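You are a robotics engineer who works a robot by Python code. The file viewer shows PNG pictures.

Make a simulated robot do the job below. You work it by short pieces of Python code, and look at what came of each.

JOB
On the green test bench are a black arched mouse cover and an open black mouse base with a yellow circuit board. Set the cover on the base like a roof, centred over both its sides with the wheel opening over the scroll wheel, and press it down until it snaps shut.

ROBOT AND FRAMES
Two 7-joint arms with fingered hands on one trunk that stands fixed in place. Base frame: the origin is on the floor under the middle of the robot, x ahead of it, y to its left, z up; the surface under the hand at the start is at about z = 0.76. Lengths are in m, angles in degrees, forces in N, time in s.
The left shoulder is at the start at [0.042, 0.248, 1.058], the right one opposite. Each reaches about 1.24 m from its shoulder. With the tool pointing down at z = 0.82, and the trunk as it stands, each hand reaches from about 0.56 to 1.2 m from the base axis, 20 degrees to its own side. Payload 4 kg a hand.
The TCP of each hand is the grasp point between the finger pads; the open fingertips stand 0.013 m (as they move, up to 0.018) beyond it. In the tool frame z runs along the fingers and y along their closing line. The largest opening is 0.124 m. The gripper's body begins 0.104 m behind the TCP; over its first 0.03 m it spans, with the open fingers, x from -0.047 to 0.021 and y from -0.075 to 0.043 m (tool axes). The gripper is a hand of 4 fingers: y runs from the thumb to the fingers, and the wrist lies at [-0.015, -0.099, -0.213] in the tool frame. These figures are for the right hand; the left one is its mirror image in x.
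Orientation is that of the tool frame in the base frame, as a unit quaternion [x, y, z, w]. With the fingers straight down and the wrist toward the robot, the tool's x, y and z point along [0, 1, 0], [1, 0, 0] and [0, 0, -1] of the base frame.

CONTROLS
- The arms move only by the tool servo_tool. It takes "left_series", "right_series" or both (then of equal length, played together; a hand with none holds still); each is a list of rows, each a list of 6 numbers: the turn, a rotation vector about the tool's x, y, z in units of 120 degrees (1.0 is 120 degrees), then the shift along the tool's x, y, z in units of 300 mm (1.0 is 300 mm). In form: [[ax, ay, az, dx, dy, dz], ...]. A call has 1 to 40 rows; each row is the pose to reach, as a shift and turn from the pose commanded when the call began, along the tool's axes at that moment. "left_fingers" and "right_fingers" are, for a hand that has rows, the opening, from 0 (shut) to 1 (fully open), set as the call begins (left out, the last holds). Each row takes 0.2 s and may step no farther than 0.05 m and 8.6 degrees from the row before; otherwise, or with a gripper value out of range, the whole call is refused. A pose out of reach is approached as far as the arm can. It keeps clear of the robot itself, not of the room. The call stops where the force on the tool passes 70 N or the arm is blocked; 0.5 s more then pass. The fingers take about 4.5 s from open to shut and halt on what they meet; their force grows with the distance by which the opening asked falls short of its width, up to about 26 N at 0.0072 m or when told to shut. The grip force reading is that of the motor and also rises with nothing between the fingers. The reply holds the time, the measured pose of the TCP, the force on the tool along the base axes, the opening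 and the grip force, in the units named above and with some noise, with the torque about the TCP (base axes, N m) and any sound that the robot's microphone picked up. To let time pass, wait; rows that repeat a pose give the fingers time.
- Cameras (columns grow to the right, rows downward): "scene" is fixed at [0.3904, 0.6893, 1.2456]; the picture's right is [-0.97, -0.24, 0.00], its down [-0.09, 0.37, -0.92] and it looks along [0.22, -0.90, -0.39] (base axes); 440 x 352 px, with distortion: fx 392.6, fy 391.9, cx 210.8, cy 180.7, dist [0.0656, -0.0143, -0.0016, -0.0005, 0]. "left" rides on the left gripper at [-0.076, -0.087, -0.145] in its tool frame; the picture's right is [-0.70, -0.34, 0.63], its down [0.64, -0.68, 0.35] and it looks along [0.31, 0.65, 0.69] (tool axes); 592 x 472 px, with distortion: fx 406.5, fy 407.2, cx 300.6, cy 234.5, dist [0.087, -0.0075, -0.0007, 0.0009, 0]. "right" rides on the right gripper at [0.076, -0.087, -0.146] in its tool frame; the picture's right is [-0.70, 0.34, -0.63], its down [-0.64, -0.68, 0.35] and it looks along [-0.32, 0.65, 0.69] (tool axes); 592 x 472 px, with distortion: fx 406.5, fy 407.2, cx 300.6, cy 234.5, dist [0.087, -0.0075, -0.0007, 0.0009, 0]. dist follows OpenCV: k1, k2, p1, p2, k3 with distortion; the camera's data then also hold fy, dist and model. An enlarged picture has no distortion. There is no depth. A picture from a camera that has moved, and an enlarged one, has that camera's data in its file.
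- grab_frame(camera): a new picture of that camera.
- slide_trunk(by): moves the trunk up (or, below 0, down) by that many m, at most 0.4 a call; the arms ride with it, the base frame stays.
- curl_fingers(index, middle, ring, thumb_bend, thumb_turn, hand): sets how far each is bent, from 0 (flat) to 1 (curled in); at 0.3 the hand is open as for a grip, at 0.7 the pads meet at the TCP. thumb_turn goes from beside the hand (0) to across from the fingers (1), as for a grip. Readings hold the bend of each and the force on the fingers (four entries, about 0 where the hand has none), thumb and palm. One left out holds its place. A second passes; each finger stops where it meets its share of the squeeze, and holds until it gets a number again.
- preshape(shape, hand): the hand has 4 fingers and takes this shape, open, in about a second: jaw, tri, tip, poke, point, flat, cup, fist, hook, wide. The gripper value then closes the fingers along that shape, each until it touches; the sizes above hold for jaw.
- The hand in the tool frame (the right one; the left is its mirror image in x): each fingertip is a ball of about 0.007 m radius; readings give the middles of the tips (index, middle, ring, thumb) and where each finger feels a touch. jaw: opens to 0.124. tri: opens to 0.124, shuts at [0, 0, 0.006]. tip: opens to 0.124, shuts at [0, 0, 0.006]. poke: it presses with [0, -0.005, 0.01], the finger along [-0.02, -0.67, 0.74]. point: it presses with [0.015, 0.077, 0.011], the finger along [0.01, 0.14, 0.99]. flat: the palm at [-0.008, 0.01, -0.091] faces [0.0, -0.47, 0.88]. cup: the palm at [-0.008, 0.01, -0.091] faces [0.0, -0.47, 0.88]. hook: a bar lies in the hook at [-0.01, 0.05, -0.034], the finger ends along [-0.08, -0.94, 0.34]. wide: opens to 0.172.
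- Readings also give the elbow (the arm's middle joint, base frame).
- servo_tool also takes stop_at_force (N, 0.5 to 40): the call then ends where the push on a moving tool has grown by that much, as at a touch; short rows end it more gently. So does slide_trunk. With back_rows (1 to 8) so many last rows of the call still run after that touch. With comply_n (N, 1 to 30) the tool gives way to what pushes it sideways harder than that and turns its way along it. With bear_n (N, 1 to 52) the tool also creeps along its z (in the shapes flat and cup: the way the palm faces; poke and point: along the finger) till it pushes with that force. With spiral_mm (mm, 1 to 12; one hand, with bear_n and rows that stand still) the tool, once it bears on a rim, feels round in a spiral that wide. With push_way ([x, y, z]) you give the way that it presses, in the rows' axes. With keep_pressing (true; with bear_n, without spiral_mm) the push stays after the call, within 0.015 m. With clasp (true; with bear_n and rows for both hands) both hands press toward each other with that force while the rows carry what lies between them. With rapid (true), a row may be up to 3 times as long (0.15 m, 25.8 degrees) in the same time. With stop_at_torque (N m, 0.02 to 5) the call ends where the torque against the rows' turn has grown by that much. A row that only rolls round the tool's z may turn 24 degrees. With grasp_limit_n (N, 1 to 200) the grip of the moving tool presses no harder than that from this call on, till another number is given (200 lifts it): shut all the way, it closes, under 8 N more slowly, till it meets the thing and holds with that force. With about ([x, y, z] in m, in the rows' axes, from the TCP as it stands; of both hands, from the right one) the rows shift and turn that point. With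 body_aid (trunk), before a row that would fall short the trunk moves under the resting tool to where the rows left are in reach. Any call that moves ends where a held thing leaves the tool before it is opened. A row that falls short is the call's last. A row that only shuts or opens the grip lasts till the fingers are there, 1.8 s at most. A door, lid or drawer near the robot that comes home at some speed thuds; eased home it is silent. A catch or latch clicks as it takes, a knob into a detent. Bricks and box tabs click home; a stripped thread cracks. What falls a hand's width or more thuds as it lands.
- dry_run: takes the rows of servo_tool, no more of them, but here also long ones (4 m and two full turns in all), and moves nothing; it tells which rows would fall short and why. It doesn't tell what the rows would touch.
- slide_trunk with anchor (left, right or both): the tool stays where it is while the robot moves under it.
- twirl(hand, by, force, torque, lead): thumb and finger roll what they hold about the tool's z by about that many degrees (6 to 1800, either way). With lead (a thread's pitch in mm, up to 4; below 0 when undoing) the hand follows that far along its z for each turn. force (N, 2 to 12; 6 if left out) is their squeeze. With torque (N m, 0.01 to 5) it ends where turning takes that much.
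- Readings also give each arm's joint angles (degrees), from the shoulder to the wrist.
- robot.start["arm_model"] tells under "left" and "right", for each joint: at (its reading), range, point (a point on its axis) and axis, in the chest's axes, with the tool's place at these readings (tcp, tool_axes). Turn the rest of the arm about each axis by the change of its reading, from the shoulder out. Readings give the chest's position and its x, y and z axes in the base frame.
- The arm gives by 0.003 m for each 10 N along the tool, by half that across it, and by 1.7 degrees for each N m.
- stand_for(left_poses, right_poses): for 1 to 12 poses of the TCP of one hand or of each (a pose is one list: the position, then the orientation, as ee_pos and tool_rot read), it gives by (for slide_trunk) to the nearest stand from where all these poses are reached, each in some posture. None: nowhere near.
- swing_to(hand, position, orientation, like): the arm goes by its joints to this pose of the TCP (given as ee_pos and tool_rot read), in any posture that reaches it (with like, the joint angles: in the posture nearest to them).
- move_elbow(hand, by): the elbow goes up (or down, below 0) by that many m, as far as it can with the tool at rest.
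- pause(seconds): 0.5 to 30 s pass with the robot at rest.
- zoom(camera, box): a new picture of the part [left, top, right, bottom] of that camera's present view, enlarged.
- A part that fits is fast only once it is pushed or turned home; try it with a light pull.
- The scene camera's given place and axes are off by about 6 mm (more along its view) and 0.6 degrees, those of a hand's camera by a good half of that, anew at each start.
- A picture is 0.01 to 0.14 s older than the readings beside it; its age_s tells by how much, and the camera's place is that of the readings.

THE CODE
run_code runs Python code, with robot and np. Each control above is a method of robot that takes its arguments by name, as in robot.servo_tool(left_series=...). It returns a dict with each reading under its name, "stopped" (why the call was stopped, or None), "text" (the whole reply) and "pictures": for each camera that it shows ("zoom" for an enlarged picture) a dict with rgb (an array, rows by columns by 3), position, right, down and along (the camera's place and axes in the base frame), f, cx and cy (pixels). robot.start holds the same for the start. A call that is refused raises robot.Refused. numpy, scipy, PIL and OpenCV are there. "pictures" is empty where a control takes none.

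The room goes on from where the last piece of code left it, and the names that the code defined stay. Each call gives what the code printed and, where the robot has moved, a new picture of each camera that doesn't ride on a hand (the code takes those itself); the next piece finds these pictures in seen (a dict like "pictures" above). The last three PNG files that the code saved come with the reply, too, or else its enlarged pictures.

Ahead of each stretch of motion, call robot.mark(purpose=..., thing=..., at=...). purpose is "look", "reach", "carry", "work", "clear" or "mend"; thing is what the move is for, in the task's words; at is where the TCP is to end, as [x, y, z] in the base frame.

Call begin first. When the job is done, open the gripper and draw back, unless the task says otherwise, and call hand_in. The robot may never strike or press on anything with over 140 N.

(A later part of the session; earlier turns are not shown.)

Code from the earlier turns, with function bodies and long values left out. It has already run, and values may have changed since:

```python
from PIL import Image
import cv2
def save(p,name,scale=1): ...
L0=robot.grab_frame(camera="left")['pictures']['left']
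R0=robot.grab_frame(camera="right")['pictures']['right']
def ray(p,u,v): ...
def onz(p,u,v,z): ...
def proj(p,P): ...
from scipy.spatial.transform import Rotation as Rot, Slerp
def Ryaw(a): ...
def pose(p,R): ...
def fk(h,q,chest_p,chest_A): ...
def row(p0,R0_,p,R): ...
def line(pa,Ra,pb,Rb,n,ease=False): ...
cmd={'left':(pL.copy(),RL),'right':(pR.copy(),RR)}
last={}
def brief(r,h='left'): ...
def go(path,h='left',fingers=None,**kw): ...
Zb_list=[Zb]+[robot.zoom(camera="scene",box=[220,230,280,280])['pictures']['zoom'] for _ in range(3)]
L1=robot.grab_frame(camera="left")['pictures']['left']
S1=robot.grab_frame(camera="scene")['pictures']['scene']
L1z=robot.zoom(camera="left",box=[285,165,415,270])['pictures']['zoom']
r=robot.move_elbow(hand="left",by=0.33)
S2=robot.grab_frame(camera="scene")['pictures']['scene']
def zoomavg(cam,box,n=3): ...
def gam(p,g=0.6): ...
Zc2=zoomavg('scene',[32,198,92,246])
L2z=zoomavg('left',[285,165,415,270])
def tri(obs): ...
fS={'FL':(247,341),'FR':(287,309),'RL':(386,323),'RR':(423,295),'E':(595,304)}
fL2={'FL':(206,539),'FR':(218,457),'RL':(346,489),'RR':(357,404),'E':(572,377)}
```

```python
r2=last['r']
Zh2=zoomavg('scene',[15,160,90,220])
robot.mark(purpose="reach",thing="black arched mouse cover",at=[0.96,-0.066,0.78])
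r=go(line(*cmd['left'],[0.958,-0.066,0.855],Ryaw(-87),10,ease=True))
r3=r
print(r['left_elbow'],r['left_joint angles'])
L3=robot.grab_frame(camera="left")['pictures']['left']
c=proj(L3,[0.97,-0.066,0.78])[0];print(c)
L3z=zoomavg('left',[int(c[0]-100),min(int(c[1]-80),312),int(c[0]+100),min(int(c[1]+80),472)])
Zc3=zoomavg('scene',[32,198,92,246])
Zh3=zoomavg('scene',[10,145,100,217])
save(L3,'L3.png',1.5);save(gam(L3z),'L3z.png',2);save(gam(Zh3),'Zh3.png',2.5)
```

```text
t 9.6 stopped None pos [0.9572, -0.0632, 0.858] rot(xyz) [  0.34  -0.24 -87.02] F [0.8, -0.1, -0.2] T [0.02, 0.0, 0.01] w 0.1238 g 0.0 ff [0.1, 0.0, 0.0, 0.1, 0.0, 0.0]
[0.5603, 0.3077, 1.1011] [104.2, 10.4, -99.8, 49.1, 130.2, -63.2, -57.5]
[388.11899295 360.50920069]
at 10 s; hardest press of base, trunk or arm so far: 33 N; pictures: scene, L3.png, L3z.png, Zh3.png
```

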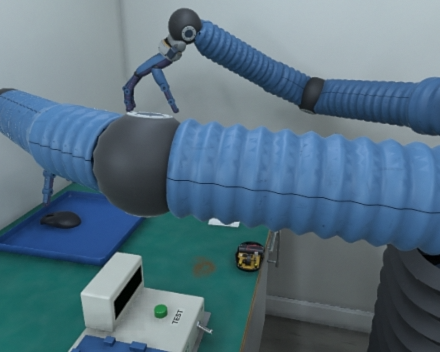

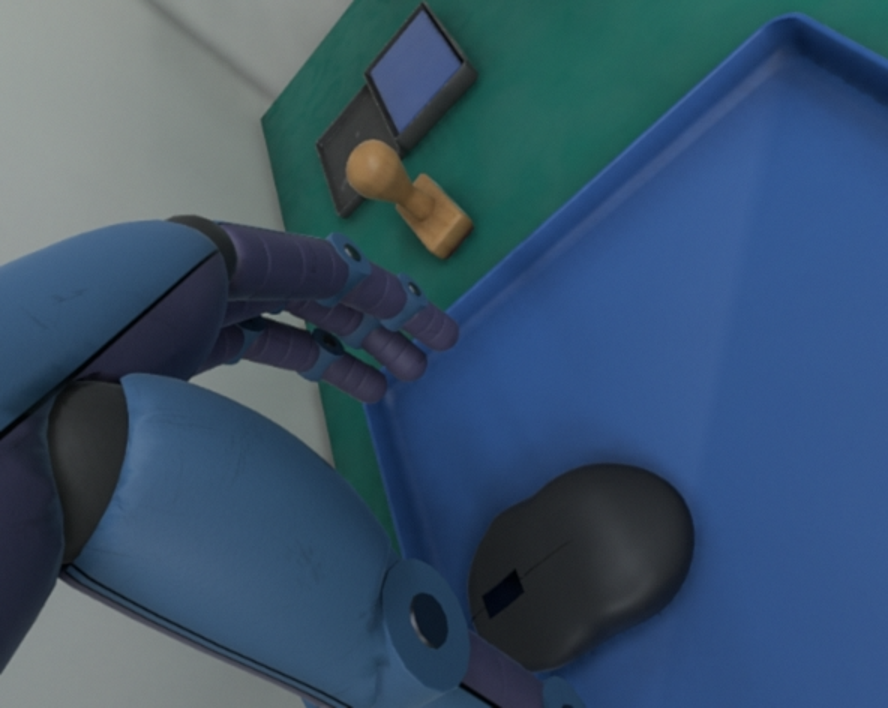

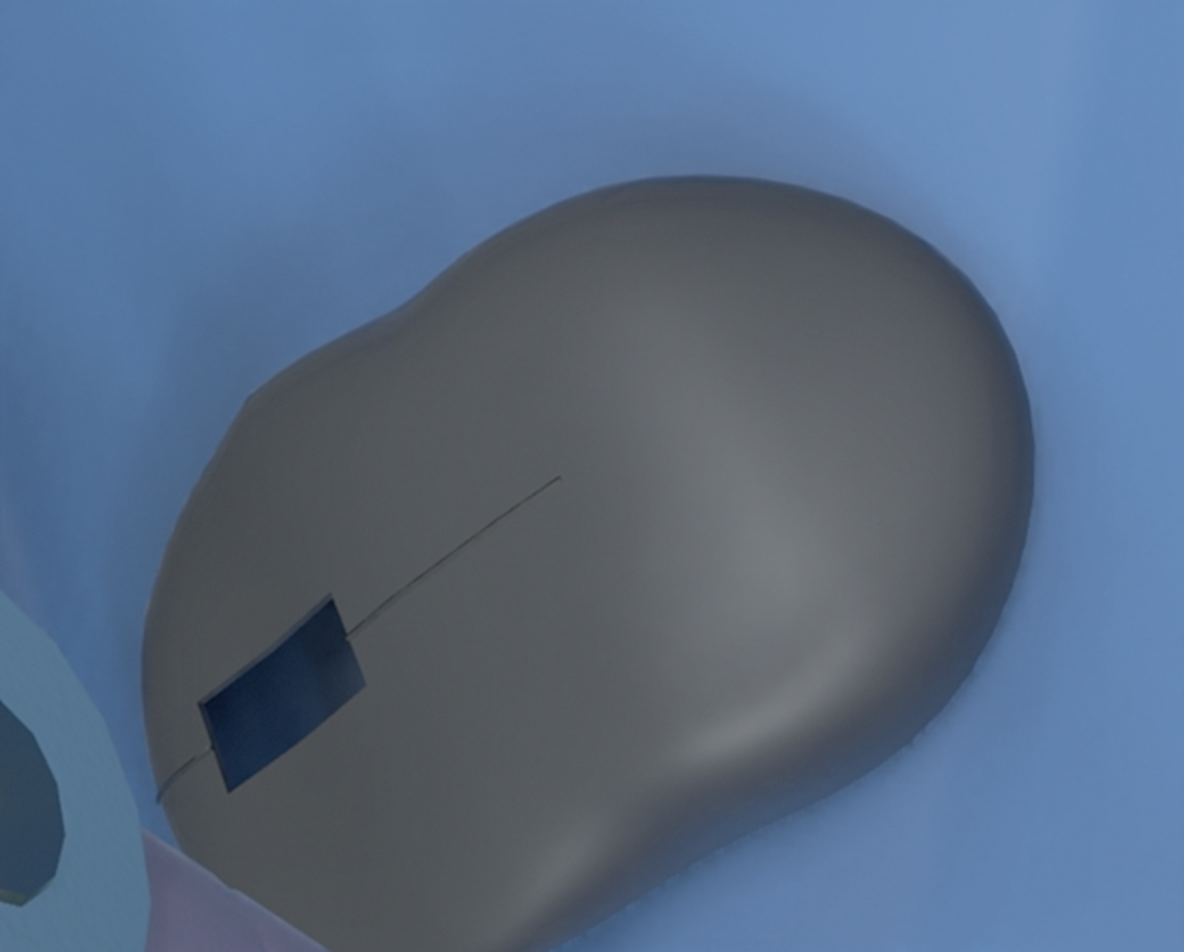

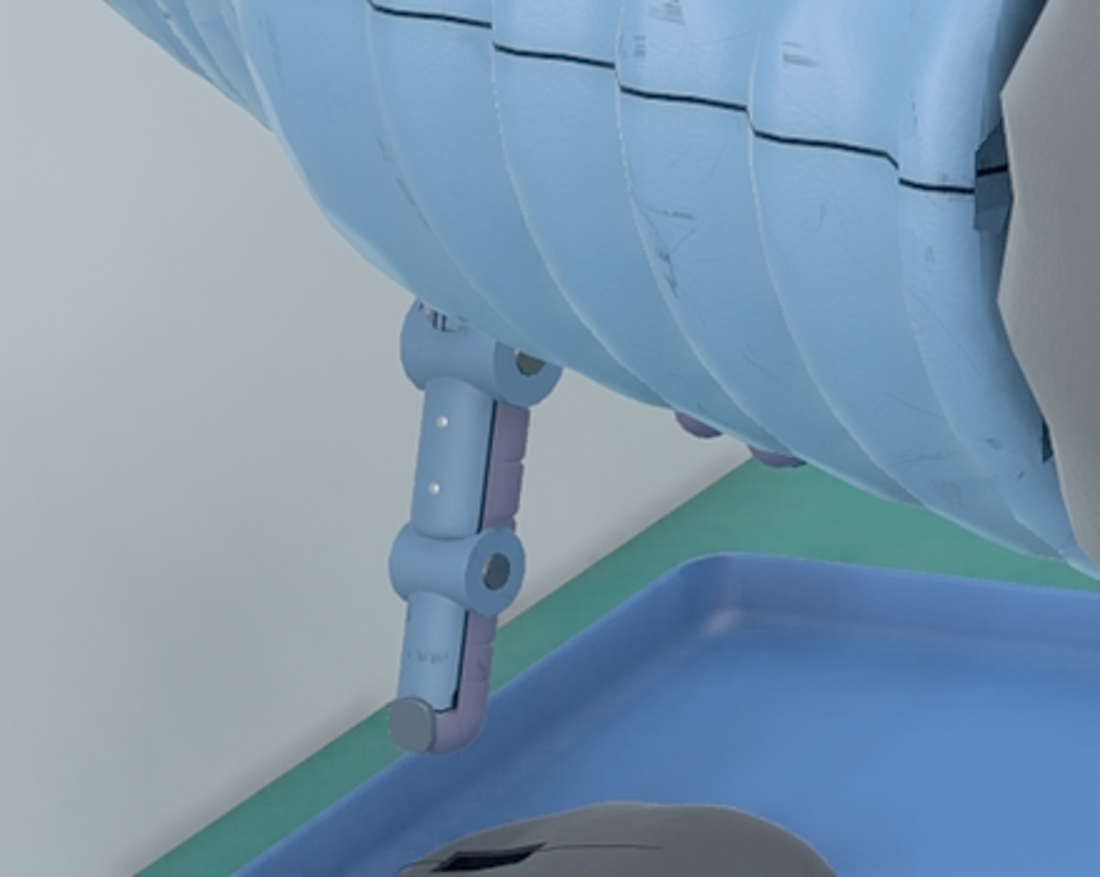

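```python
def tips(r,h='left'):
    return Rot.from_quat(r[h+'_tool_rot']).apply(np.array(r[h+'_fingertips']))+np.array(r[h+'_ee_pos'])
def overlay(p,pts,name,scale=2,rad=None,g=0.6,curves=()):
    im=np.ascontiguousarray(gam(p,g)['rgb'].astype(np.uint8))
    im=cv2.resize(im,None,fx=scale,fy=scale,interpolation=cv2.INTER_CUBIC)
    if len(pts):
      for P,uv in zip(np.atleast_2d(pts),proj(p,pts)):
        c=tuple(int(round(x)) for x in (uv+0.5)*scale-0.5)
        cv2.drawMarker(im,c,(255,0,0),cv2.MARKER_CROSS,8,1)
        if rad: cv2.circle(im,c,int(rad*p['f']*scale/((P-p['position'])@p['along'])),(255,255,0),1)
    for i,C in enumerate(curves):
        uv=((proj(p,C)+0.5)*scale-0.5).round().astype(np.int32)
        cv2.polylines(im,[uv.reshape(-1,1,2)],False,[(255,60,60),(255,255,0),(0,255,255),(255,0,255)][i%4],1,cv2.LINE_AA)
    Image.fromarray(im).save(name)
Lt=zoomavg('left',[200,170,330,280])
Zr=zoomavg('scene',[110,60,195,125])
overlay(Lt,tips(r3)[:3],'a.png',2,0.007)
overlay(Zh3,tips(r3),'b.png',2.5,0.007)
overlay(Zr,tips(r3,'right'),'c.png',2.5,0.007)
rr=robot.grab_frame(camera='left');print(rr.keys());print(rr['text'][:600])
print(L3z['position'],L3['position'],Lt['position'])
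```

```text
dict_keys(['stopped', 'text', 'taken', 'pictures'])
taken
[0.8765 0.0189 1.0032] [0.8765 0.0189 1.0032] [0.8765 0.0189 1.0032]
at 10 s; hardest press of base, trunk or arm so far: 33 N; pictures: a.png, b.png, c.png
```

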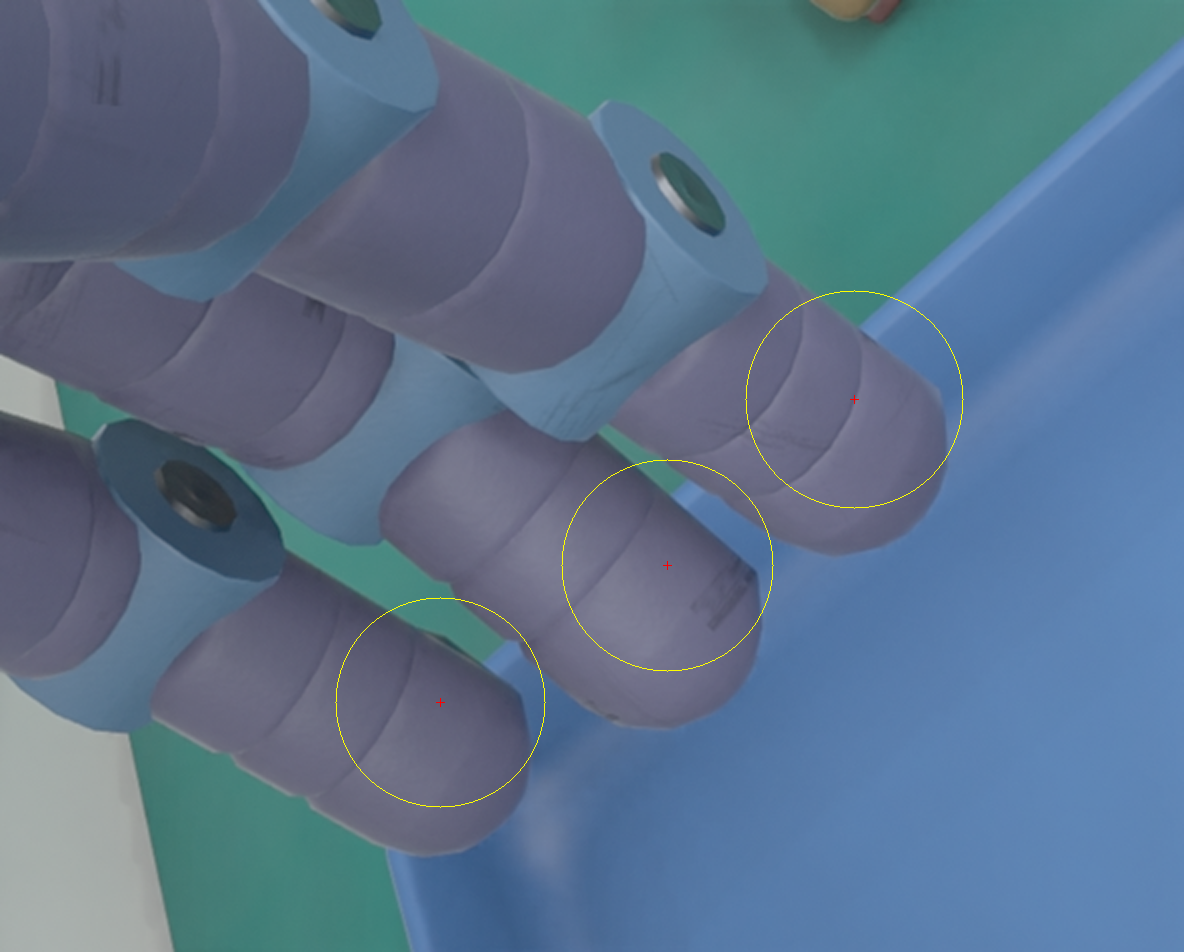

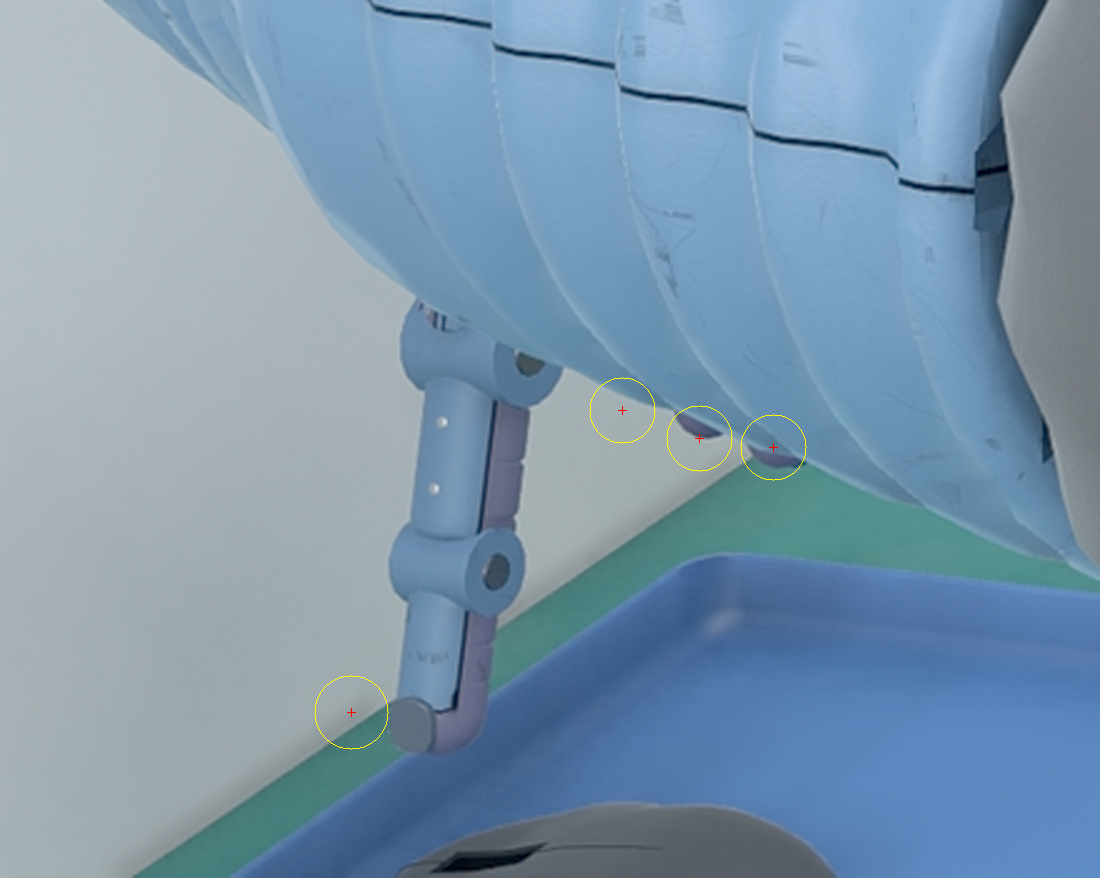

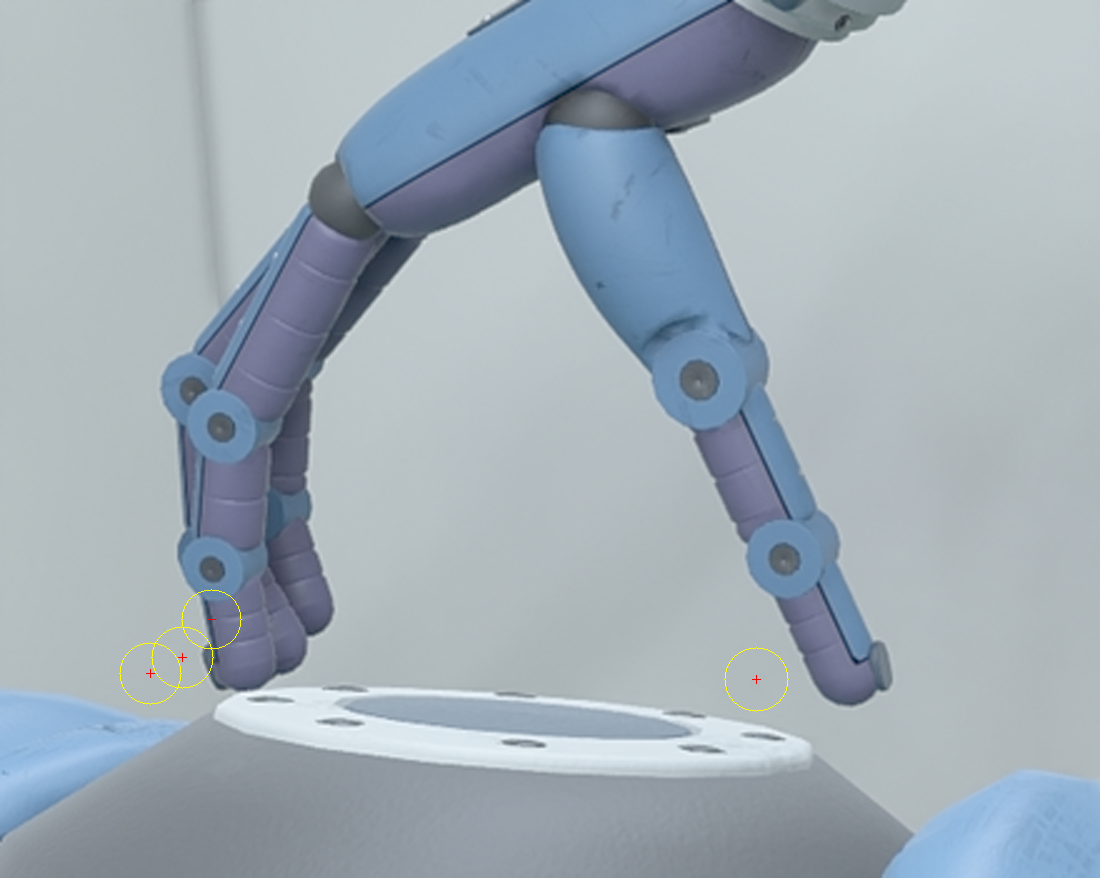

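```python
from scipy.optimize import least_squares
def corr(p,x):
    A=np.array([p['right'],p['down'],p['along']]).T
    U,_,Vt=np.linalg.svd(A);A=U@Vt
    q=dict(p);q['position']=np.asarray(p['position'])+A@x[:3]
    B=A@Rot.from_rotvec(x[3:6]).as_matrix()
    q['right'],q['down'],q['along']=B.T;return q
def px(uv,s): return (np.array(uv,float)+0.5)/s-0.5
fL3={'FL':(228,793),'FR':(198,704),'RL':(366,685),'RR':(331,593),'E':(560,477)}
known=[] # cam, pic, P, uv, sigma(m)
for P,uv in zip(tips(r3)[:3],[(838,446),(657,624),(426,752)]): known.append(('L',Lt,P,px(uv,2),0.0005))
T=tips(r3);known+= [('S',Zh3,T[3],px((446,714),2.5),0.001),('S',Zh3,T[1],px((777,435),2.5),0.0015),('S',Zh3,T[2],px((705,405),2.5),0.0015)]
for P,uv in zip(tips(r3,'right'),[(245,660),(277,643),(305,607),(846,672)]): known.append(('S',Zr,P,px(uv,2.5),0.0015))
known.append(('S',Zc2,tips(r2)[3],px((436,212),2.5),0.001))
feat=[]
for k in fS:
    feat+=[('S',Zc2,k,px(fS[k],2.5),0.0005),('L',L2z,k,px(fL2[k],2),0.0008),('L',L3z,k,px(fL3[k],2),0.0005)]
feat+=[('L',L3,'ball',px((374,170),1.5),0.003),('S',S2,'ball',px((271,423),2.5),0.003),('L',L3,'bc',px((261,120),1.5),0.003),('S',S1,'bc',px((305,375),2.5),0.004)]
def resid(q,P,uv):
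    return (proj(q,P)[0]-uv)*((P-q['position'])@q['along'])/q['f']
def bundle():
    names=sorted(set(f[2] for f in feat))
    X0=[tri([(f[1],*f[3]) for f in feat if f[2]==n])[0] for n in names]
    def F(x):
        c={'L':x[:6],'S':x[6:12]};X=dict(zip(names,x[12:].reshape(-1,3)))
        e=[x[:3]/0.003,x[3:6]/np.radians(0.35),x[6:9]/np.array([.006,.006,.01]),x[9:12]/np.radians(0.6)]
        for cam,p,P,uv,s in known: e.append(resid(corr(p,c[cam]),P,uv)/s)
        for cam,p,n,uv,s in feat: e.append(resid(corr(p,c[cam]),X[n],uv)/s)
        return np.concatenate(e)
    s=least_squares(F,np.r_[np.zeros(12),np.ravel(X0)],x_scale=0.001)
    sd=np.sqrt(np.diag(np.linalg.inv(s.jac.T@s.jac)))
    return s,dict(zip(names,s.x[12:].reshape(-1,3))),sd
np.set_printoptions(precision=4,suppress=True,linewidth=160)
s,X,sd=bundle();cL=s.x[:6];cS=s.x[6:12]
print(cL[:3],np.degrees(cL[3:]),cS[:3],np.degrees(cS[3:]));print(sd);print(s.fun.round(1))
for k in X: print(k,X[k])
d=(X['FL']+X['FR'])/2-X['E'];print('yaw',np.degrees(np.arctan2(d[1],d[0])))
```

```text
[ 0.0015 -0.0043  0.0073] [-0.2982 -0.3437  0.1328] [-0.005  -0.0038  0.0088] [-0.2269 -0.8165 -0.1343]
[0.0009 0.001  0.0014 0.0042 0.0037 0.0044 0.0035 0.0034 0.0034 0.003  0.003  0.0031 0.0011 0.0011 0.0015 0.0015 0.0014 0.0017 0.0015 0.0014 0.0018 0.0013
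 0.0012 0.0016 0.0013 0.0013 0.0017 0.0065 0.0138 0.0072 0.0149 0.034  0.0128]
[ 0.5 -1.4  2.4 -0.9 -1.   0.4 -0.8 -0.6  0.9 -0.4 -1.4 -0.2  1.2 -0.2 -0.1 -1.1 -0.4  0.6 -1.4 -0.7  1.  -0.2  0.4  0.1 -0.6  0.4 -0.5  0.6 -0.4  0.2  0.6
 -0.4  0.2  0.3 -0.4 -0.2  0.1  0.3  0.2 -0.5  0.  -0.  -0.2  0.5 -0.  -0.3 -0.1 -0.1 -0.1  0.3  0.1 -0.3  0.6  0.1 -0.2  0.5 -0.4  0.1  0.4  0.  -0.2  0.4
 -0.2  0.1 -0.1 -0.3 -0.2  0.3 -0.2 -0.1 -0.   0.3]
E [ 0.9694 -0.0712  0.7869]
FL [ 1.0226 -0.0661  0.7769]
FR [ 1.0229 -0.0757  0.7769]
RL [ 0.9993 -0.0659  0.7828]
RR [ 1.0002 -0.0758  0.7819]
ball [ 0.9698 -0.298   0.8227]
bc [ 1.1169 -0.6698  0.7505]
yaw 0.28839757684015077
at 10 s; hardest press of base, trunk or arm so far: 33 N; pictures: none, as the robot has not moved
```

```python
def bundle():
    names=sorted(set(f[2] for f in feat))
    X0=[tri([(f[1],*f[3]) for f in feat if f[2]==n])[0] for n in names]
    def F(x):
        c={'L':x[:6],'S':x[6:12]};X=dict(zip(names,x[12:].reshape(-1,3)))
        e=[x[:3]/np.array([.0035,.0035,.006]),x[3:6]/np.radians(0.35),x[6:9]/np.array([.006,.006,.01]),x[9:12]/np.radians(0.6)]
        for cam,p,P,uv,s in known: e.append(resid(corr(p,c[cam]),P,uv)/s)
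        for cam,p,n,uv,s in feat: e.append(resid(corr(p,c[cam]),X[n],uv)/s)
        return np.concatenate(e)
    s=least_squares(F,np.r_[np.zeros(12),np.ravel(X0)],x_scale=0.001)
    sd=np.sqrt(np.diag(np.linalg.inv(s.jac.T@s.jac)))
    return s,dict(zip(names,s.x[12:].reshape(-1,3))),sd
s,X,sd=bundle();cL=s.x[:6];cS=s.x[6:12]
print(cL[:3],np.degrees(cL[3:]),cS[:3],np.degrees(cS[3:]))
for k in X: print(k,X[k])
def rect(p,origin,ex,ey,w,h,res=0.0002,g=0.6,grid=0.01):
    # picture of the plane origin + a*ex + b*ey ; a to the right, b up
    a=np.arange(-w/2,w/2,res);b=np.arange(h/2,-h/2,-res);A,B=np.meshgrid(a,b)
    P=np.asarray(origin)+A[...,None]*np.asarray(ex)+B[...,None]*np.asarray(ey)
    uv=proj(p,P.reshape(-1,3)).reshape(len(b),len(a),2).astype(np.float32)
    im=cv2.remap(gam(p,g)['rgb'].astype(np.uint8),uv[...,0],uv[...,1],cv2.INTER_CUBIC)
    ov=im.copy()
    if grid:
      for k in range(-20,21):
        x=int(round((k*grid+w/2)/res));y=int(round((h/2-k*grid)/res));col=(255,0,0) if k==0 else (255,255,255)
        cv2.line(ov,(x,0),(x,len(b)),col,1);cv2.line(ov,(0,y),(len(a),y),col,1)
    return cv2.addWeighted(im,0.7,ov,0.3,0)
ims=[rect(corr(p,c),[0.98,-0.071,0.768],[1,0,0],[0,1,0],0.14,0.09) for p,c in ((L3z,cL),(L2z,cL))]
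Image.fromarray(np.vstack(ims)).save('a.png')
ims=[rect(corr(Zc3,cS),[0.98,y,0.77],[1,0,0],[0,0,1],0.14,0.07) for y in (-0.071,-0.041)]
Image.fromarray(np.vstack(ims)).save('b.png')
save(gam(Zc3),'c.png',2.5)
```

```text
[ 0.0012 -0.0038  0.0085] [-0.1773 -0.2776  0.1694] [-0.0054 -0.0042  0.0086] [-0.2355 -0.7876 -0.1805]
E [ 0.9698 -0.0718  0.7864]
FL [ 1.0231 -0.0669  0.7763]
FR [ 1.0233 -0.0765  0.7762]
RL [ 0.9998 -0.0666  0.7822]
RR [ 1.0006 -0.0766  0.7813]
ball [ 0.9695 -0.2978  0.8226]
bc [ 1.1139 -0.6648  0.7521]
at 10 s; hardest press of base, trunk or arm so far: 33 N; pictures: a.png, b.png, c.png
```

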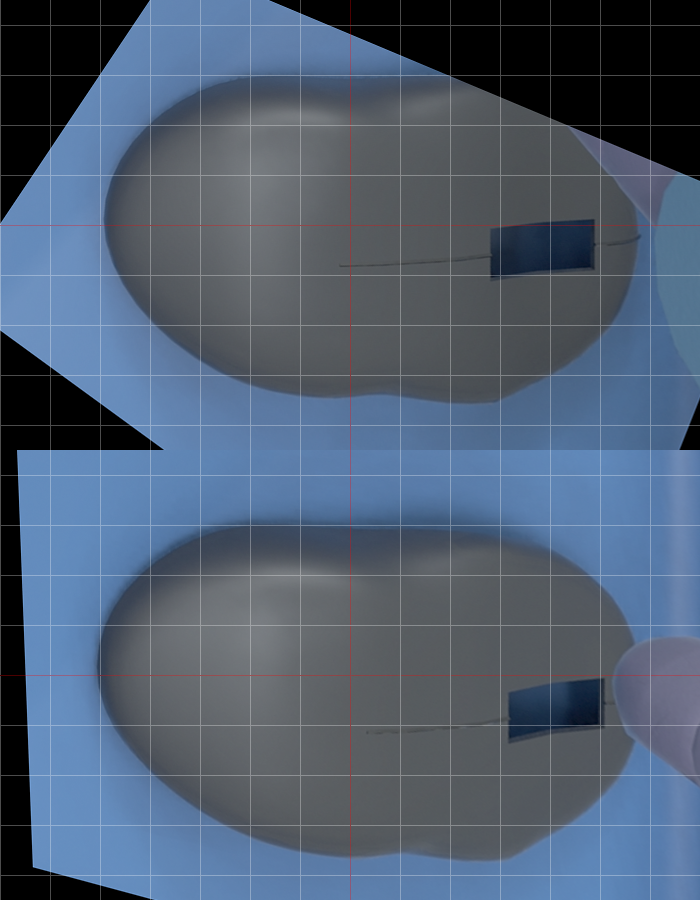

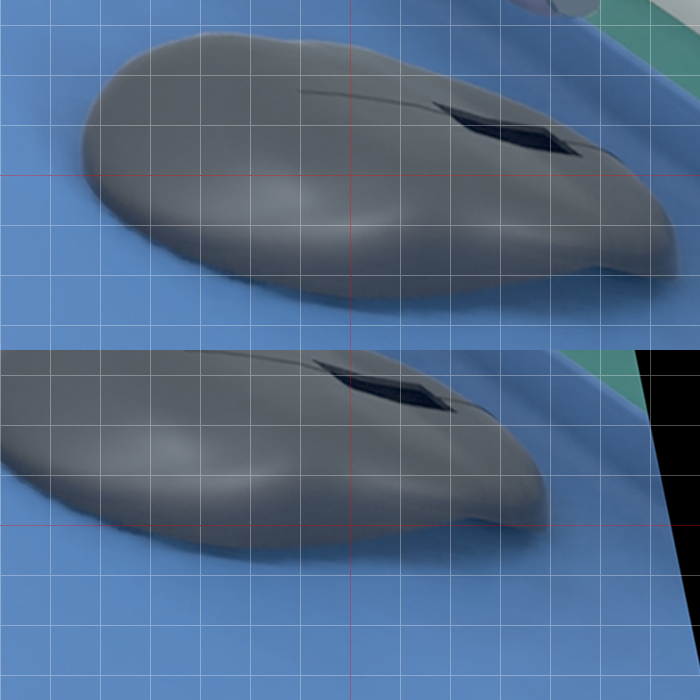

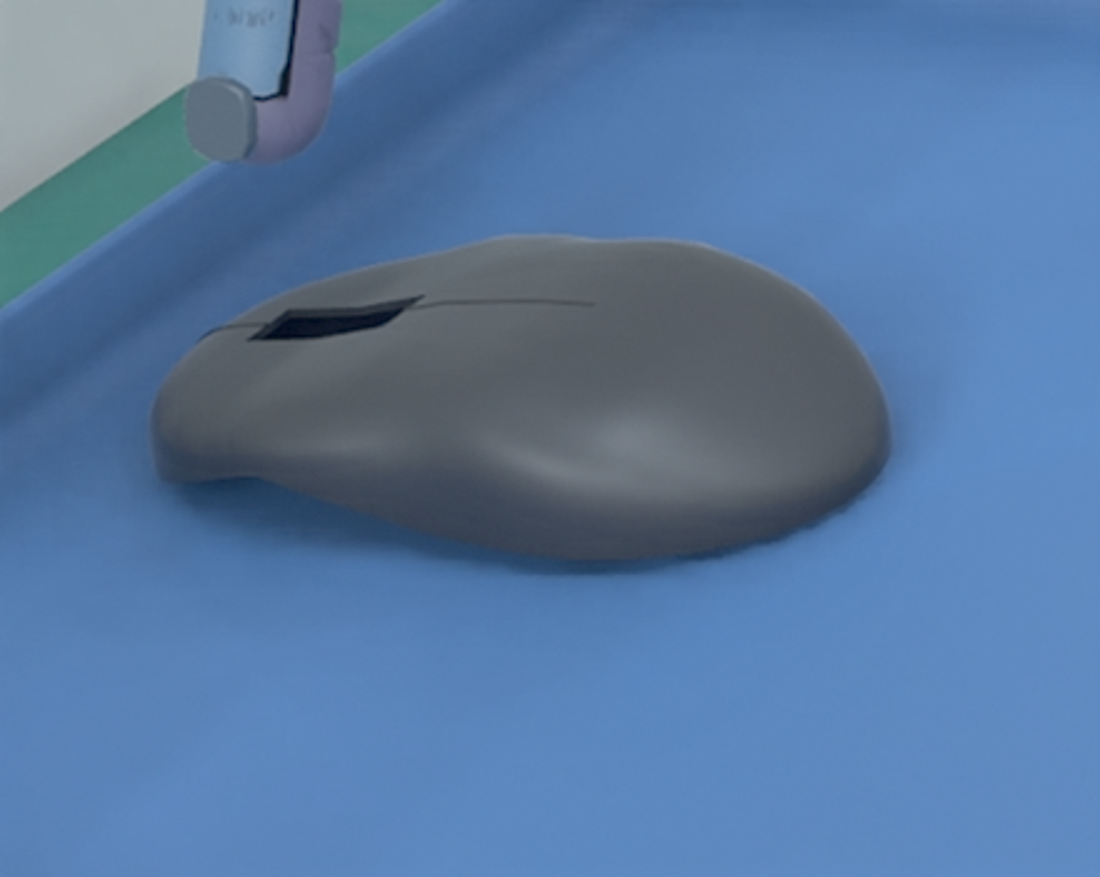

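```python
def curve_stereo(pa,A,pb,B):
    # for each point of A find the crossing of its ray with polyline B in pb
    B=np.array(B,float);out=[]
    t=np.linspace(0,len(B)-1,2000);Bd=np.c_[np.interp(t,np.arange(len(B)),B[:,0]),np.interp(t,np.arange(len(B)),B[:,1])]
    from scipy.spatial import cKDTree
    kd=cKDTree(Bd)
    for uv in A:
        zs=np.linspace(0.745,0.80,1101);o,d=ray(pa,*uv);P=o+d*((zs-o[2])/d[2])[:,None]
        dist,_=kd.query(proj(pb,P));i=dist.argmin();out.append(np.r_[P[i],dist[i]])
    return np.array(out)
rimS=[(165,478),(185,483),(220,480),(258,477),(300,491),(350,508),(400,526),(450,542),(500,553),(560,560),(620,561),(680,556),(740,545),(800,525),(850,498),(878,474)]
rimL2=[(160,630),(175,670),(205,710),(250,742),(300,757),(350,761),(400,759),(450,754),(500,749),(560,744),(620,741),(680,737),(740,727),(800,705),(860,673),(920,628),(970,573),(1005,520),(1030,462)]
C=curve_stereo(corr(Zc3,cS),[px(u,2.5) for u in rimS],corr(L2z,cL),[px(u,2) for u in rimL2]);print(C)
Zb=dict(Zb_list[0]);Zb['rgb']=np.mean([np.asarray(q['rgb'],float) for q in Zb_list],0)
save(gam(Zb,0.55),'Zb.png',3)
Image.fromarray(rect(corr(Zb,cS),[0.495,-0.02,0.775],[-1,0,0],[0,-1,0],0.12,0.19)).save('a.png')
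```

```text
[[ 1.0251 -0.0489  0.7641  0.0933]
 [ 1.0201 -0.0466  0.7653  0.0948]
 [ 1.0116 -0.0433  0.7687  0.1009]
 [ 1.0037 -0.0412  0.7714  0.1133]
 [ 0.9975 -0.0413  0.7701  0.069 ]
 [ 0.9906 -0.0418  0.7681  0.1238]
 [ 0.9837 -0.0425  0.766   0.0563]
 [ 0.9764 -0.0425  0.7646  0.1141]
 [ 0.9687 -0.0423  0.7641  0.0871]
 [ 0.9601 -0.0431  0.7638  0.0679]
 [ 0.9527 -0.0455  0.7633  0.0947]
 [ 0.946  -0.0491  0.7631  0.0702]
 [ 0.9401 -0.0541  0.7629  0.0711]
 [ 0.935  -0.0604  0.7631  0.1481]
 [ 0.9303 -0.0656  0.7651  6.9804]
 [ 0.9243 -0.0642  0.7705 24.7983]]
at 10 s; hardest press of base, trunk or arm so far: 33 N; pictures: Zb.png, a.png
```

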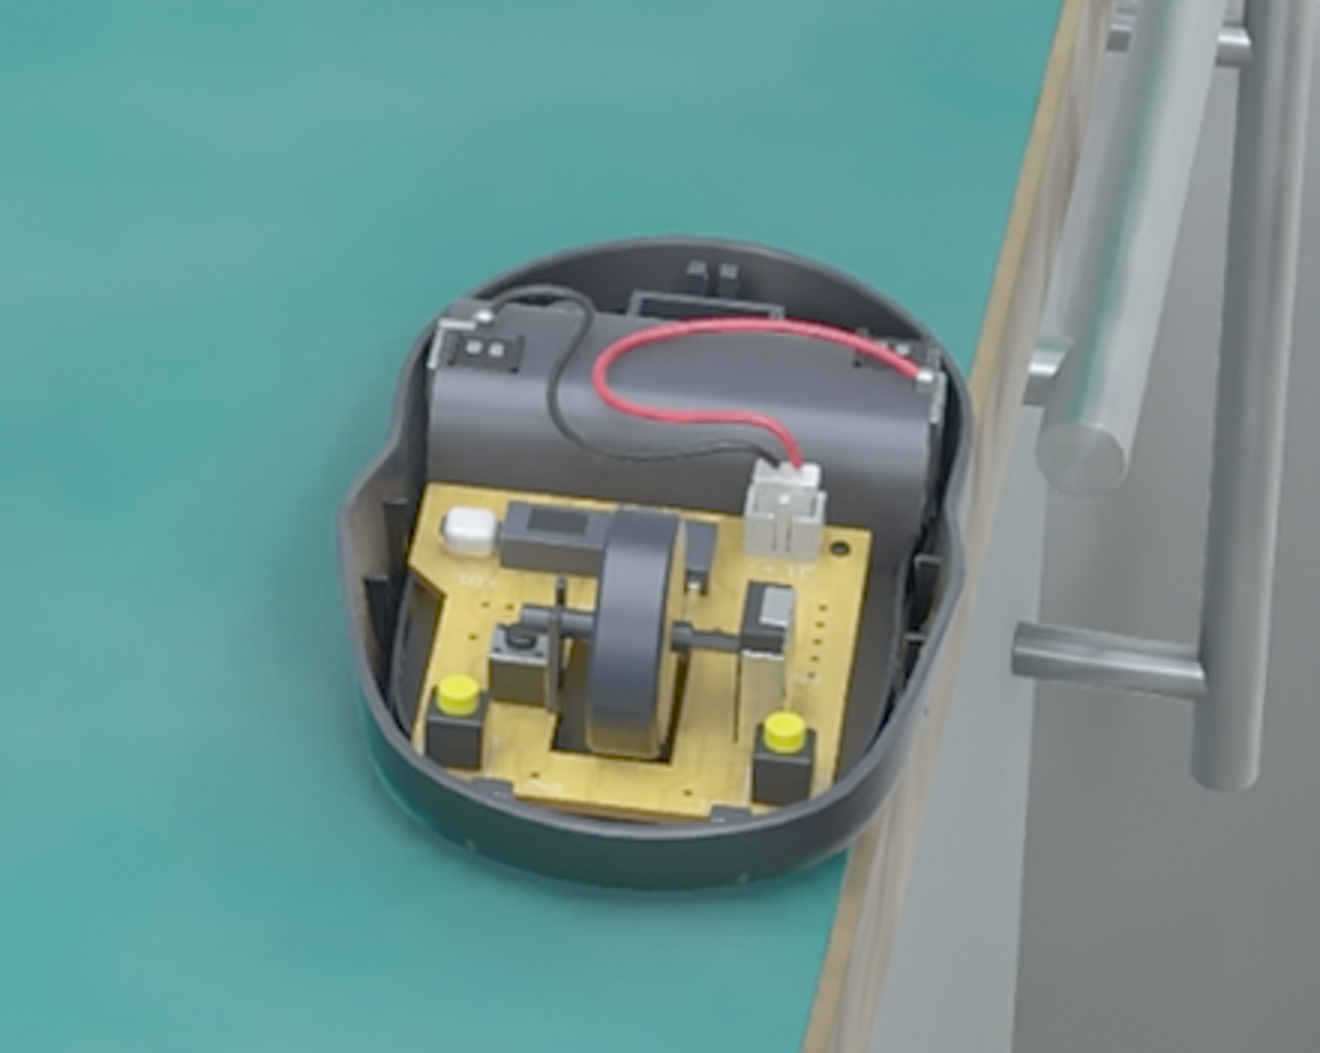

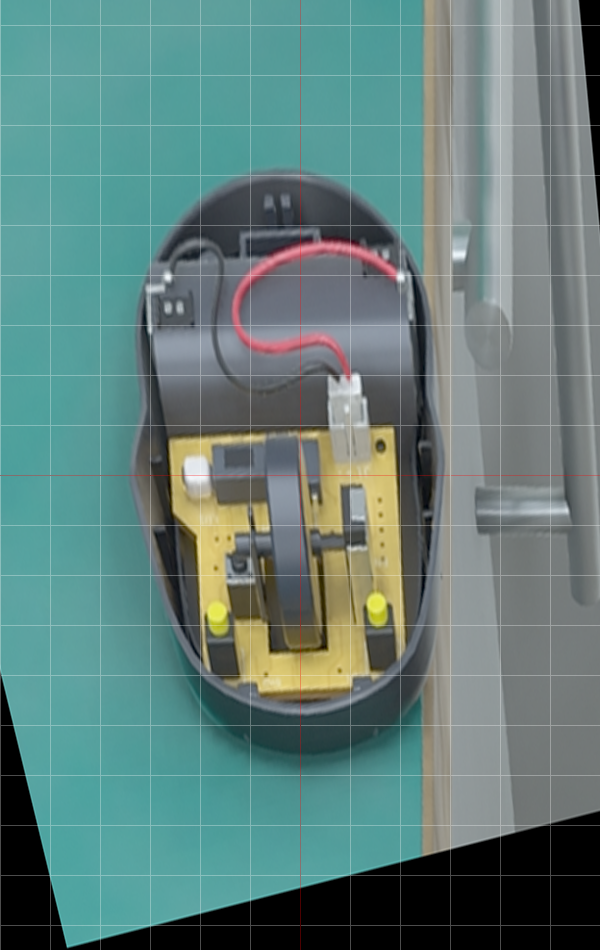

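```python
robot.mark(purpose="reach",thing="black arched mouse cover",at=[0.975,-0.0716,0.785])
r=robot.preshape(shape="tri",hand="left");brief(r);print(r['left_fingertips'],r['left_bend'])
pm=(np.array(r['left_ee_pos'])+np.array(r3['left_ee_pos']))/2
cmd['left']=(pm,cmd['left'][1])
def bez(pts,Ra,Rb,n,ease=True,rot_end=1.0):
    from math import comb
    pts=np.array(pts,float);m=len(pts)-1;s=Slerp([0,1],Rot.concatenate([Ra,Rb]));out=[]
    for t in np.arange(1,n+1)/n:
        tr=min(t/rot_end,1.)
        if ease: t=t*t*(3-2*t);tr=tr*tr*(3-2*tr)
        out.append((sum(comb(m,i)*t**i*(1-t)**(m-i)*pts[i] for i in range(m+1)),s(min(tr,1.))))
    return out
g=np.array([0.975,-0.0716,0.789])
r=go(bez([pm,g+[0,0,0.05],g+[0,0,0.03],g],cmd['left'][1],Ryaw(-89.7),12,rot_end=0.7),fingers=0.64)
r4=r;print(r['left_fingertips'],r['left_bend'],r['left_elbow'],r['left_joint angles']);print(tips(r))
L4=robot.grab_frame(camera="left")['pictures']['left']
L4z=zoomavg('left',[190,215,470,440])
Zc4=zoomavg('scene',[27,193,97,249])
save(L4,'L4.png',1.5);overlay(corr(L4z,cL),np.array([X[k] for k in fS]),'a.png',2);overlay(corr(Zc4,cS),tips(r4),'b.png',2.5,0.007)
```

```text
t 10.4 stopped None pos [0.9572, -0.0635, 0.8576] rot(xyz) [  0.22  -0.23 -87.02] F [0.7, 0.6, 0.9] T [0.0, -0.01, 0.0] w 0.1239 g 0.1 ff [0.0, 0.0, 0.1, 0.1, 0.0, 0.1]
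[[-0.0094, 0.0687, 0.0045], [0.0086, 0.0694, 0.0045], [0.0236, -0.0119, -0.0601], [0.0003, -0.069, 0.001]] [0.3, 0.3, 0.92, 0.3, 0.98]
t 13.3 stopped None pos [0.9768, -0.0736, 0.7885] rot(xyz) [  0.11  -0.12 -89.54] F [-0.2, -0.4, 0.5] T [-0.01, 0.01, 0.03] w 0.0787 g 0.1 ff [0.1, 0.0, 0.1, 0.1, 0.0, 0.0]
[[-0.0094, 0.047, 0.0049], [0.0084, 0.0467, 0.0045], [0.0239, -0.0118, -0.0678], [-0.0003, -0.0475, 0.0042]] [0.44, 0.45, 0.95, 0.45, 0.99] [0.5641, 0.2604, 1.0524] [99.0, 5.0, -99.1, 38.3, 130.7, -65.6, -65.9]
[[ 0.9678 -0.1207  0.7837]
 [ 0.9856 -0.1202  0.7841]
 [ 1.0005 -0.0615  0.8563]
 [ 0.9761 -0.0261  0.7842]]
at 13 s; hardest press of base, trunk or arm so far: 33 N; pictures: scene, L4.png, a.png, b.png
```

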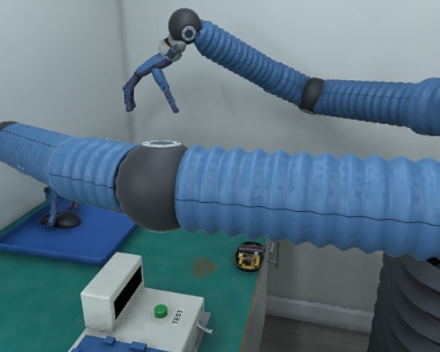

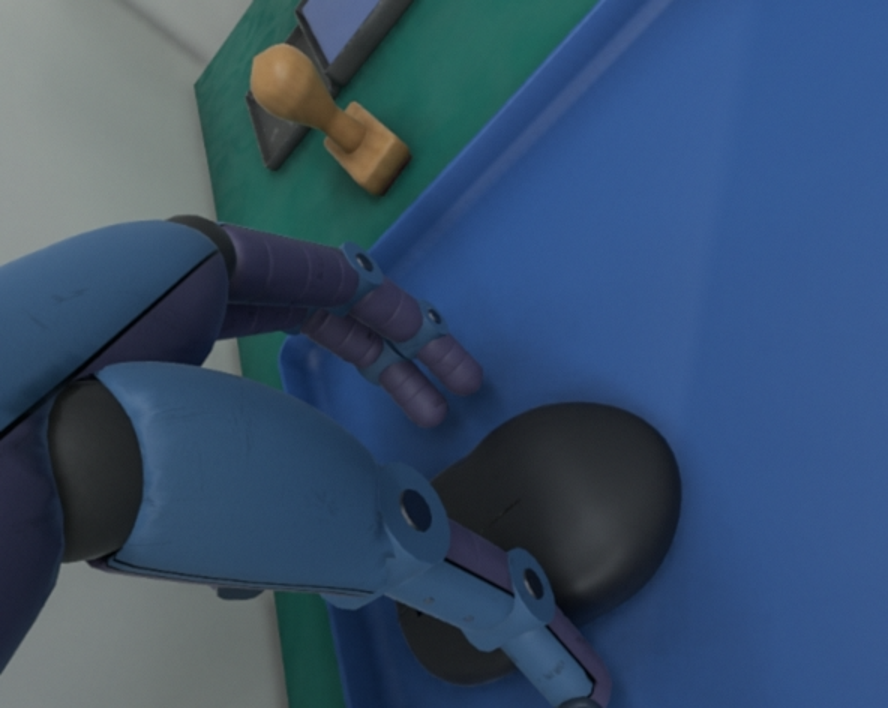

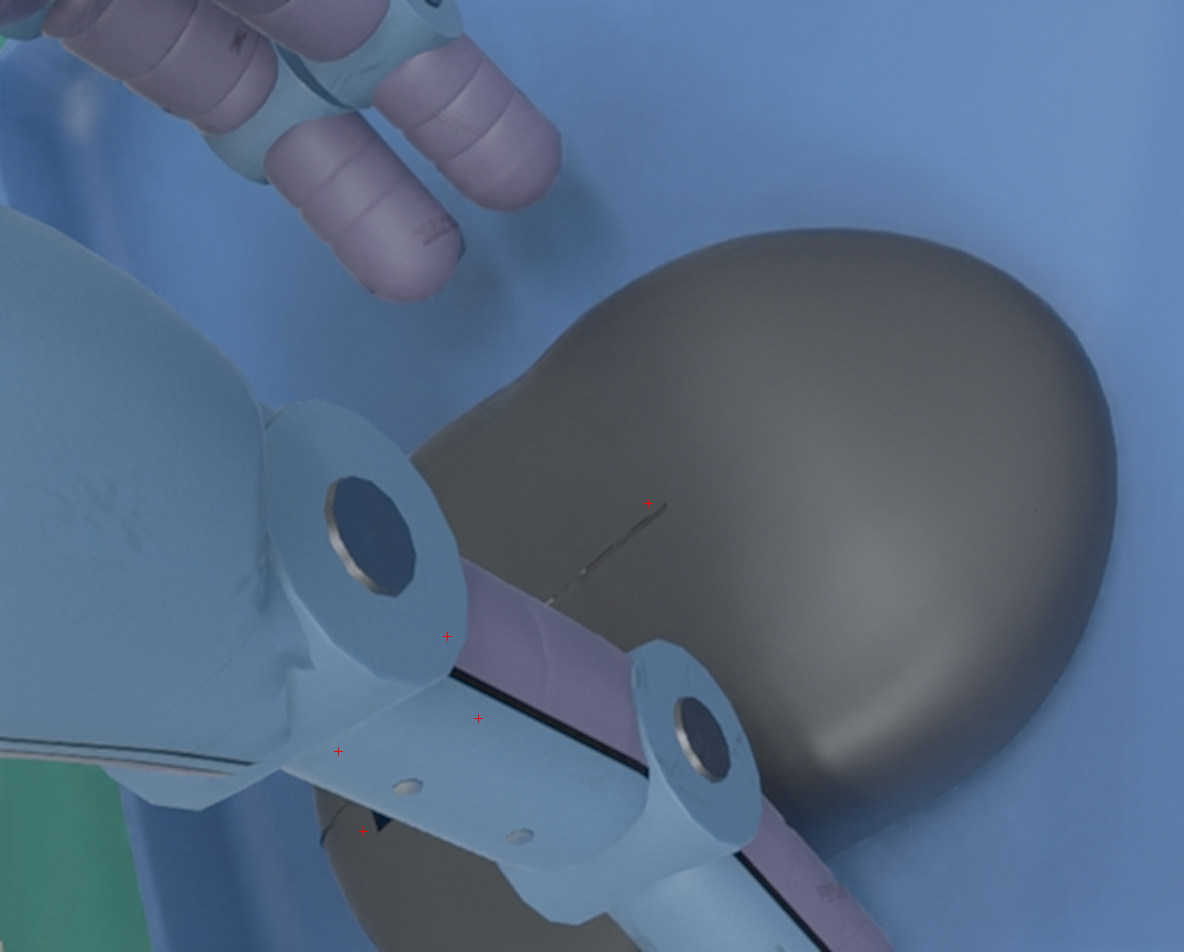

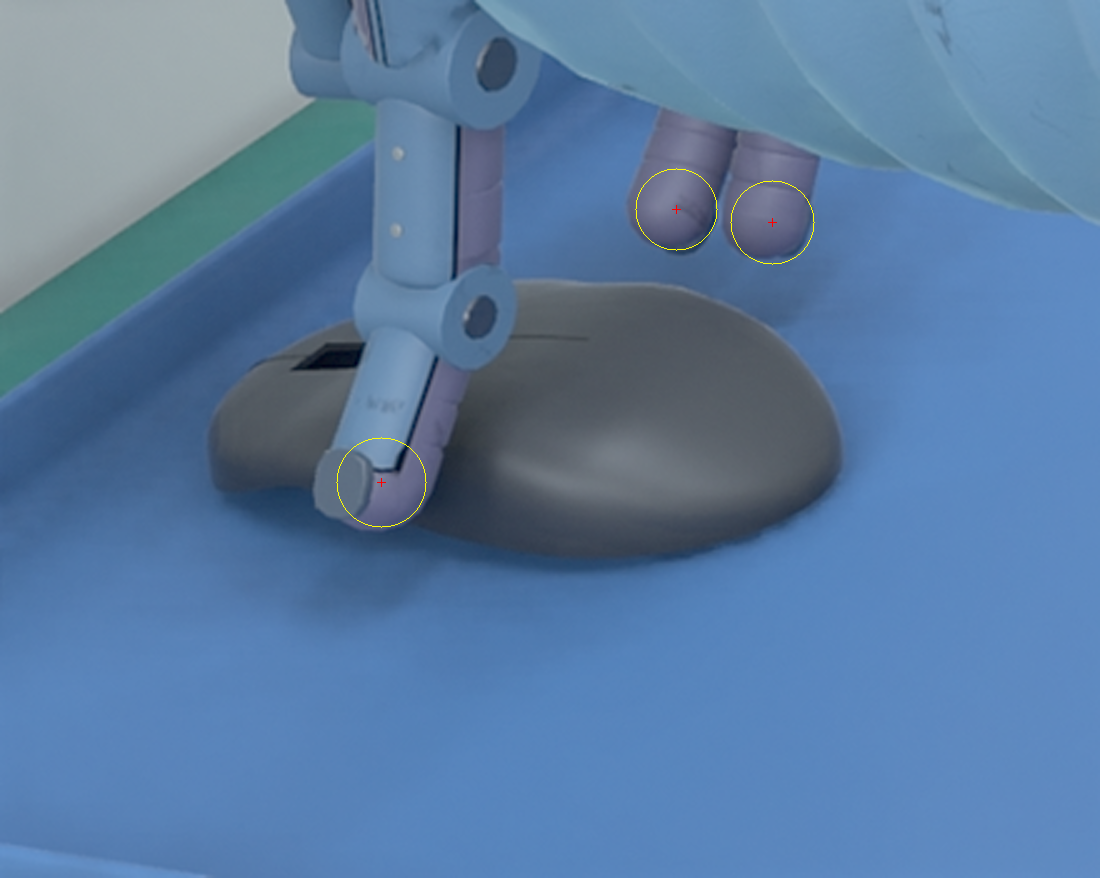

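```python
T=tips(r4)
known+=[('S',Zc4,T[3],px((377,483),2.5),0.0007),('S',Zc4,T[1],px((672,210),2.5),0.0007),('S',Zc4,T[0],px((767,215),2.5),0.0007),
        ('L',L4z,T[0],px((505,156),2),0.0005),('L',L4z,T[1],px((405,246),2),0.0005)]
feat+=[('L',L4z,'E',px((666,504),2),0.0005),('L',L4z,'FL',px((379,833),2),0.0005),('L',L4,'ball',px((286,80),1.5),0.003),('L',L4,'bc',px((194,85),1.5),0.003)]
s,X,sd=bundle();cL=s.x[:6];cS=s.x[6:12]
print(cL[:3],np.degrees(cL[3:]),cS[:3],np.degrees(cS[3:]));print(s.fun.round(1))
for k in X: print(k,X[k])
d=(X['FL']+X['FR'])/2-X['E'];print('yaw',np.degrees(np.arctan2(d[1],d[0])))
C=curve_stereo(corr(Zc3,cS),[px(u,2.5) for u in rimS],corr(L2z,cL),[px(u,2) for u in rimL2]);print(C)
```

```text
[-0.0004 -0.0052  0.0082] [-0.3982  0.1073 -0.1454] [-0.0067 -0.0061  0.0081] [-0.3061 -0.6877 -0.347 ]
[-0.1 -1.5  1.4 -1.1  0.3 -0.4 -1.1 -1.   0.8 -0.5 -1.1 -0.6  1.7  0.8  0.1 -0.2 -0.5  1.4 -1.9 -1.   0.6 -0.4 -0.  -0.3 -0.7  0.3 -0.6  0.5 -0.5  0.1  0.5
 -0.1  0.1  0.5 -0.  -0.6 -0.1 -0.9  0.3  1.1  0.8 -1.9 -0.7 -0.8 -0.2  0.1  0.2  0.4  1.1 -0.3 -0.  -0.  -0.3  0.4  0.1 -0.3 -0.2 -0.  -0.2  0.2  0.2 -0.3
  0.5  0.1 -0.3  0.4 -0.2  0.1  0.8  0.1  0.1  0.5  0.7  0.2  0.1 -0.2 -0.   0.8 -0.2 -0.5 -0.1  0.8 -1.4  0.2 -1.3 -0.1 -0.7 -0.2 -0.2  0.1]
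E [ 0.9688 -0.0717  0.7862]
FL [ 1.0219 -0.0665  0.7759]
FR [ 1.0225 -0.0763  0.7759]
RL [ 0.9991 -0.0667  0.7818]
RR [ 1.     -0.0766  0.7809]
ball [ 0.9706 -0.3016  0.8192]
bc [ 1.1174 -0.6729  0.7461]
yaw 0.34199027418885
[[ 1.0245 -0.0491  0.7635  0.0329]
 [ 1.0193 -0.0466  0.7649  0.1116]
 [ 1.0109 -0.0434  0.7682  0.091 ]
 [ 1.003  -0.0413  0.771   0.056 ]
 [ 0.9968 -0.0413  0.7697  0.1446]
 [ 0.99   -0.042   0.7677  0.1333]
 [ 0.9831 -0.0427  0.7656  0.1126]
 [ 0.9759 -0.0429  0.7641  0.1323]
 [ 0.9682 -0.0427  0.7636  0.1278]
 [ 0.9595 -0.0433  0.7634  0.0617]
 [ 0.9521 -0.0458  0.763   0.1204]
 [ 0.9454 -0.0493  0.7628  0.0986]
 [ 0.9395 -0.0543  0.7625  0.1074]
 [ 0.9343 -0.0607  0.7629  0.0362]
 [ 0.9299 -0.0661  0.7647  5.4385]
 [ 0.924  -0.0647  0.7699 23.2424]]
at 13 s; hardest press of base, trunk or arm so far: 33 N; pictures: none, as the robot has not moved
```

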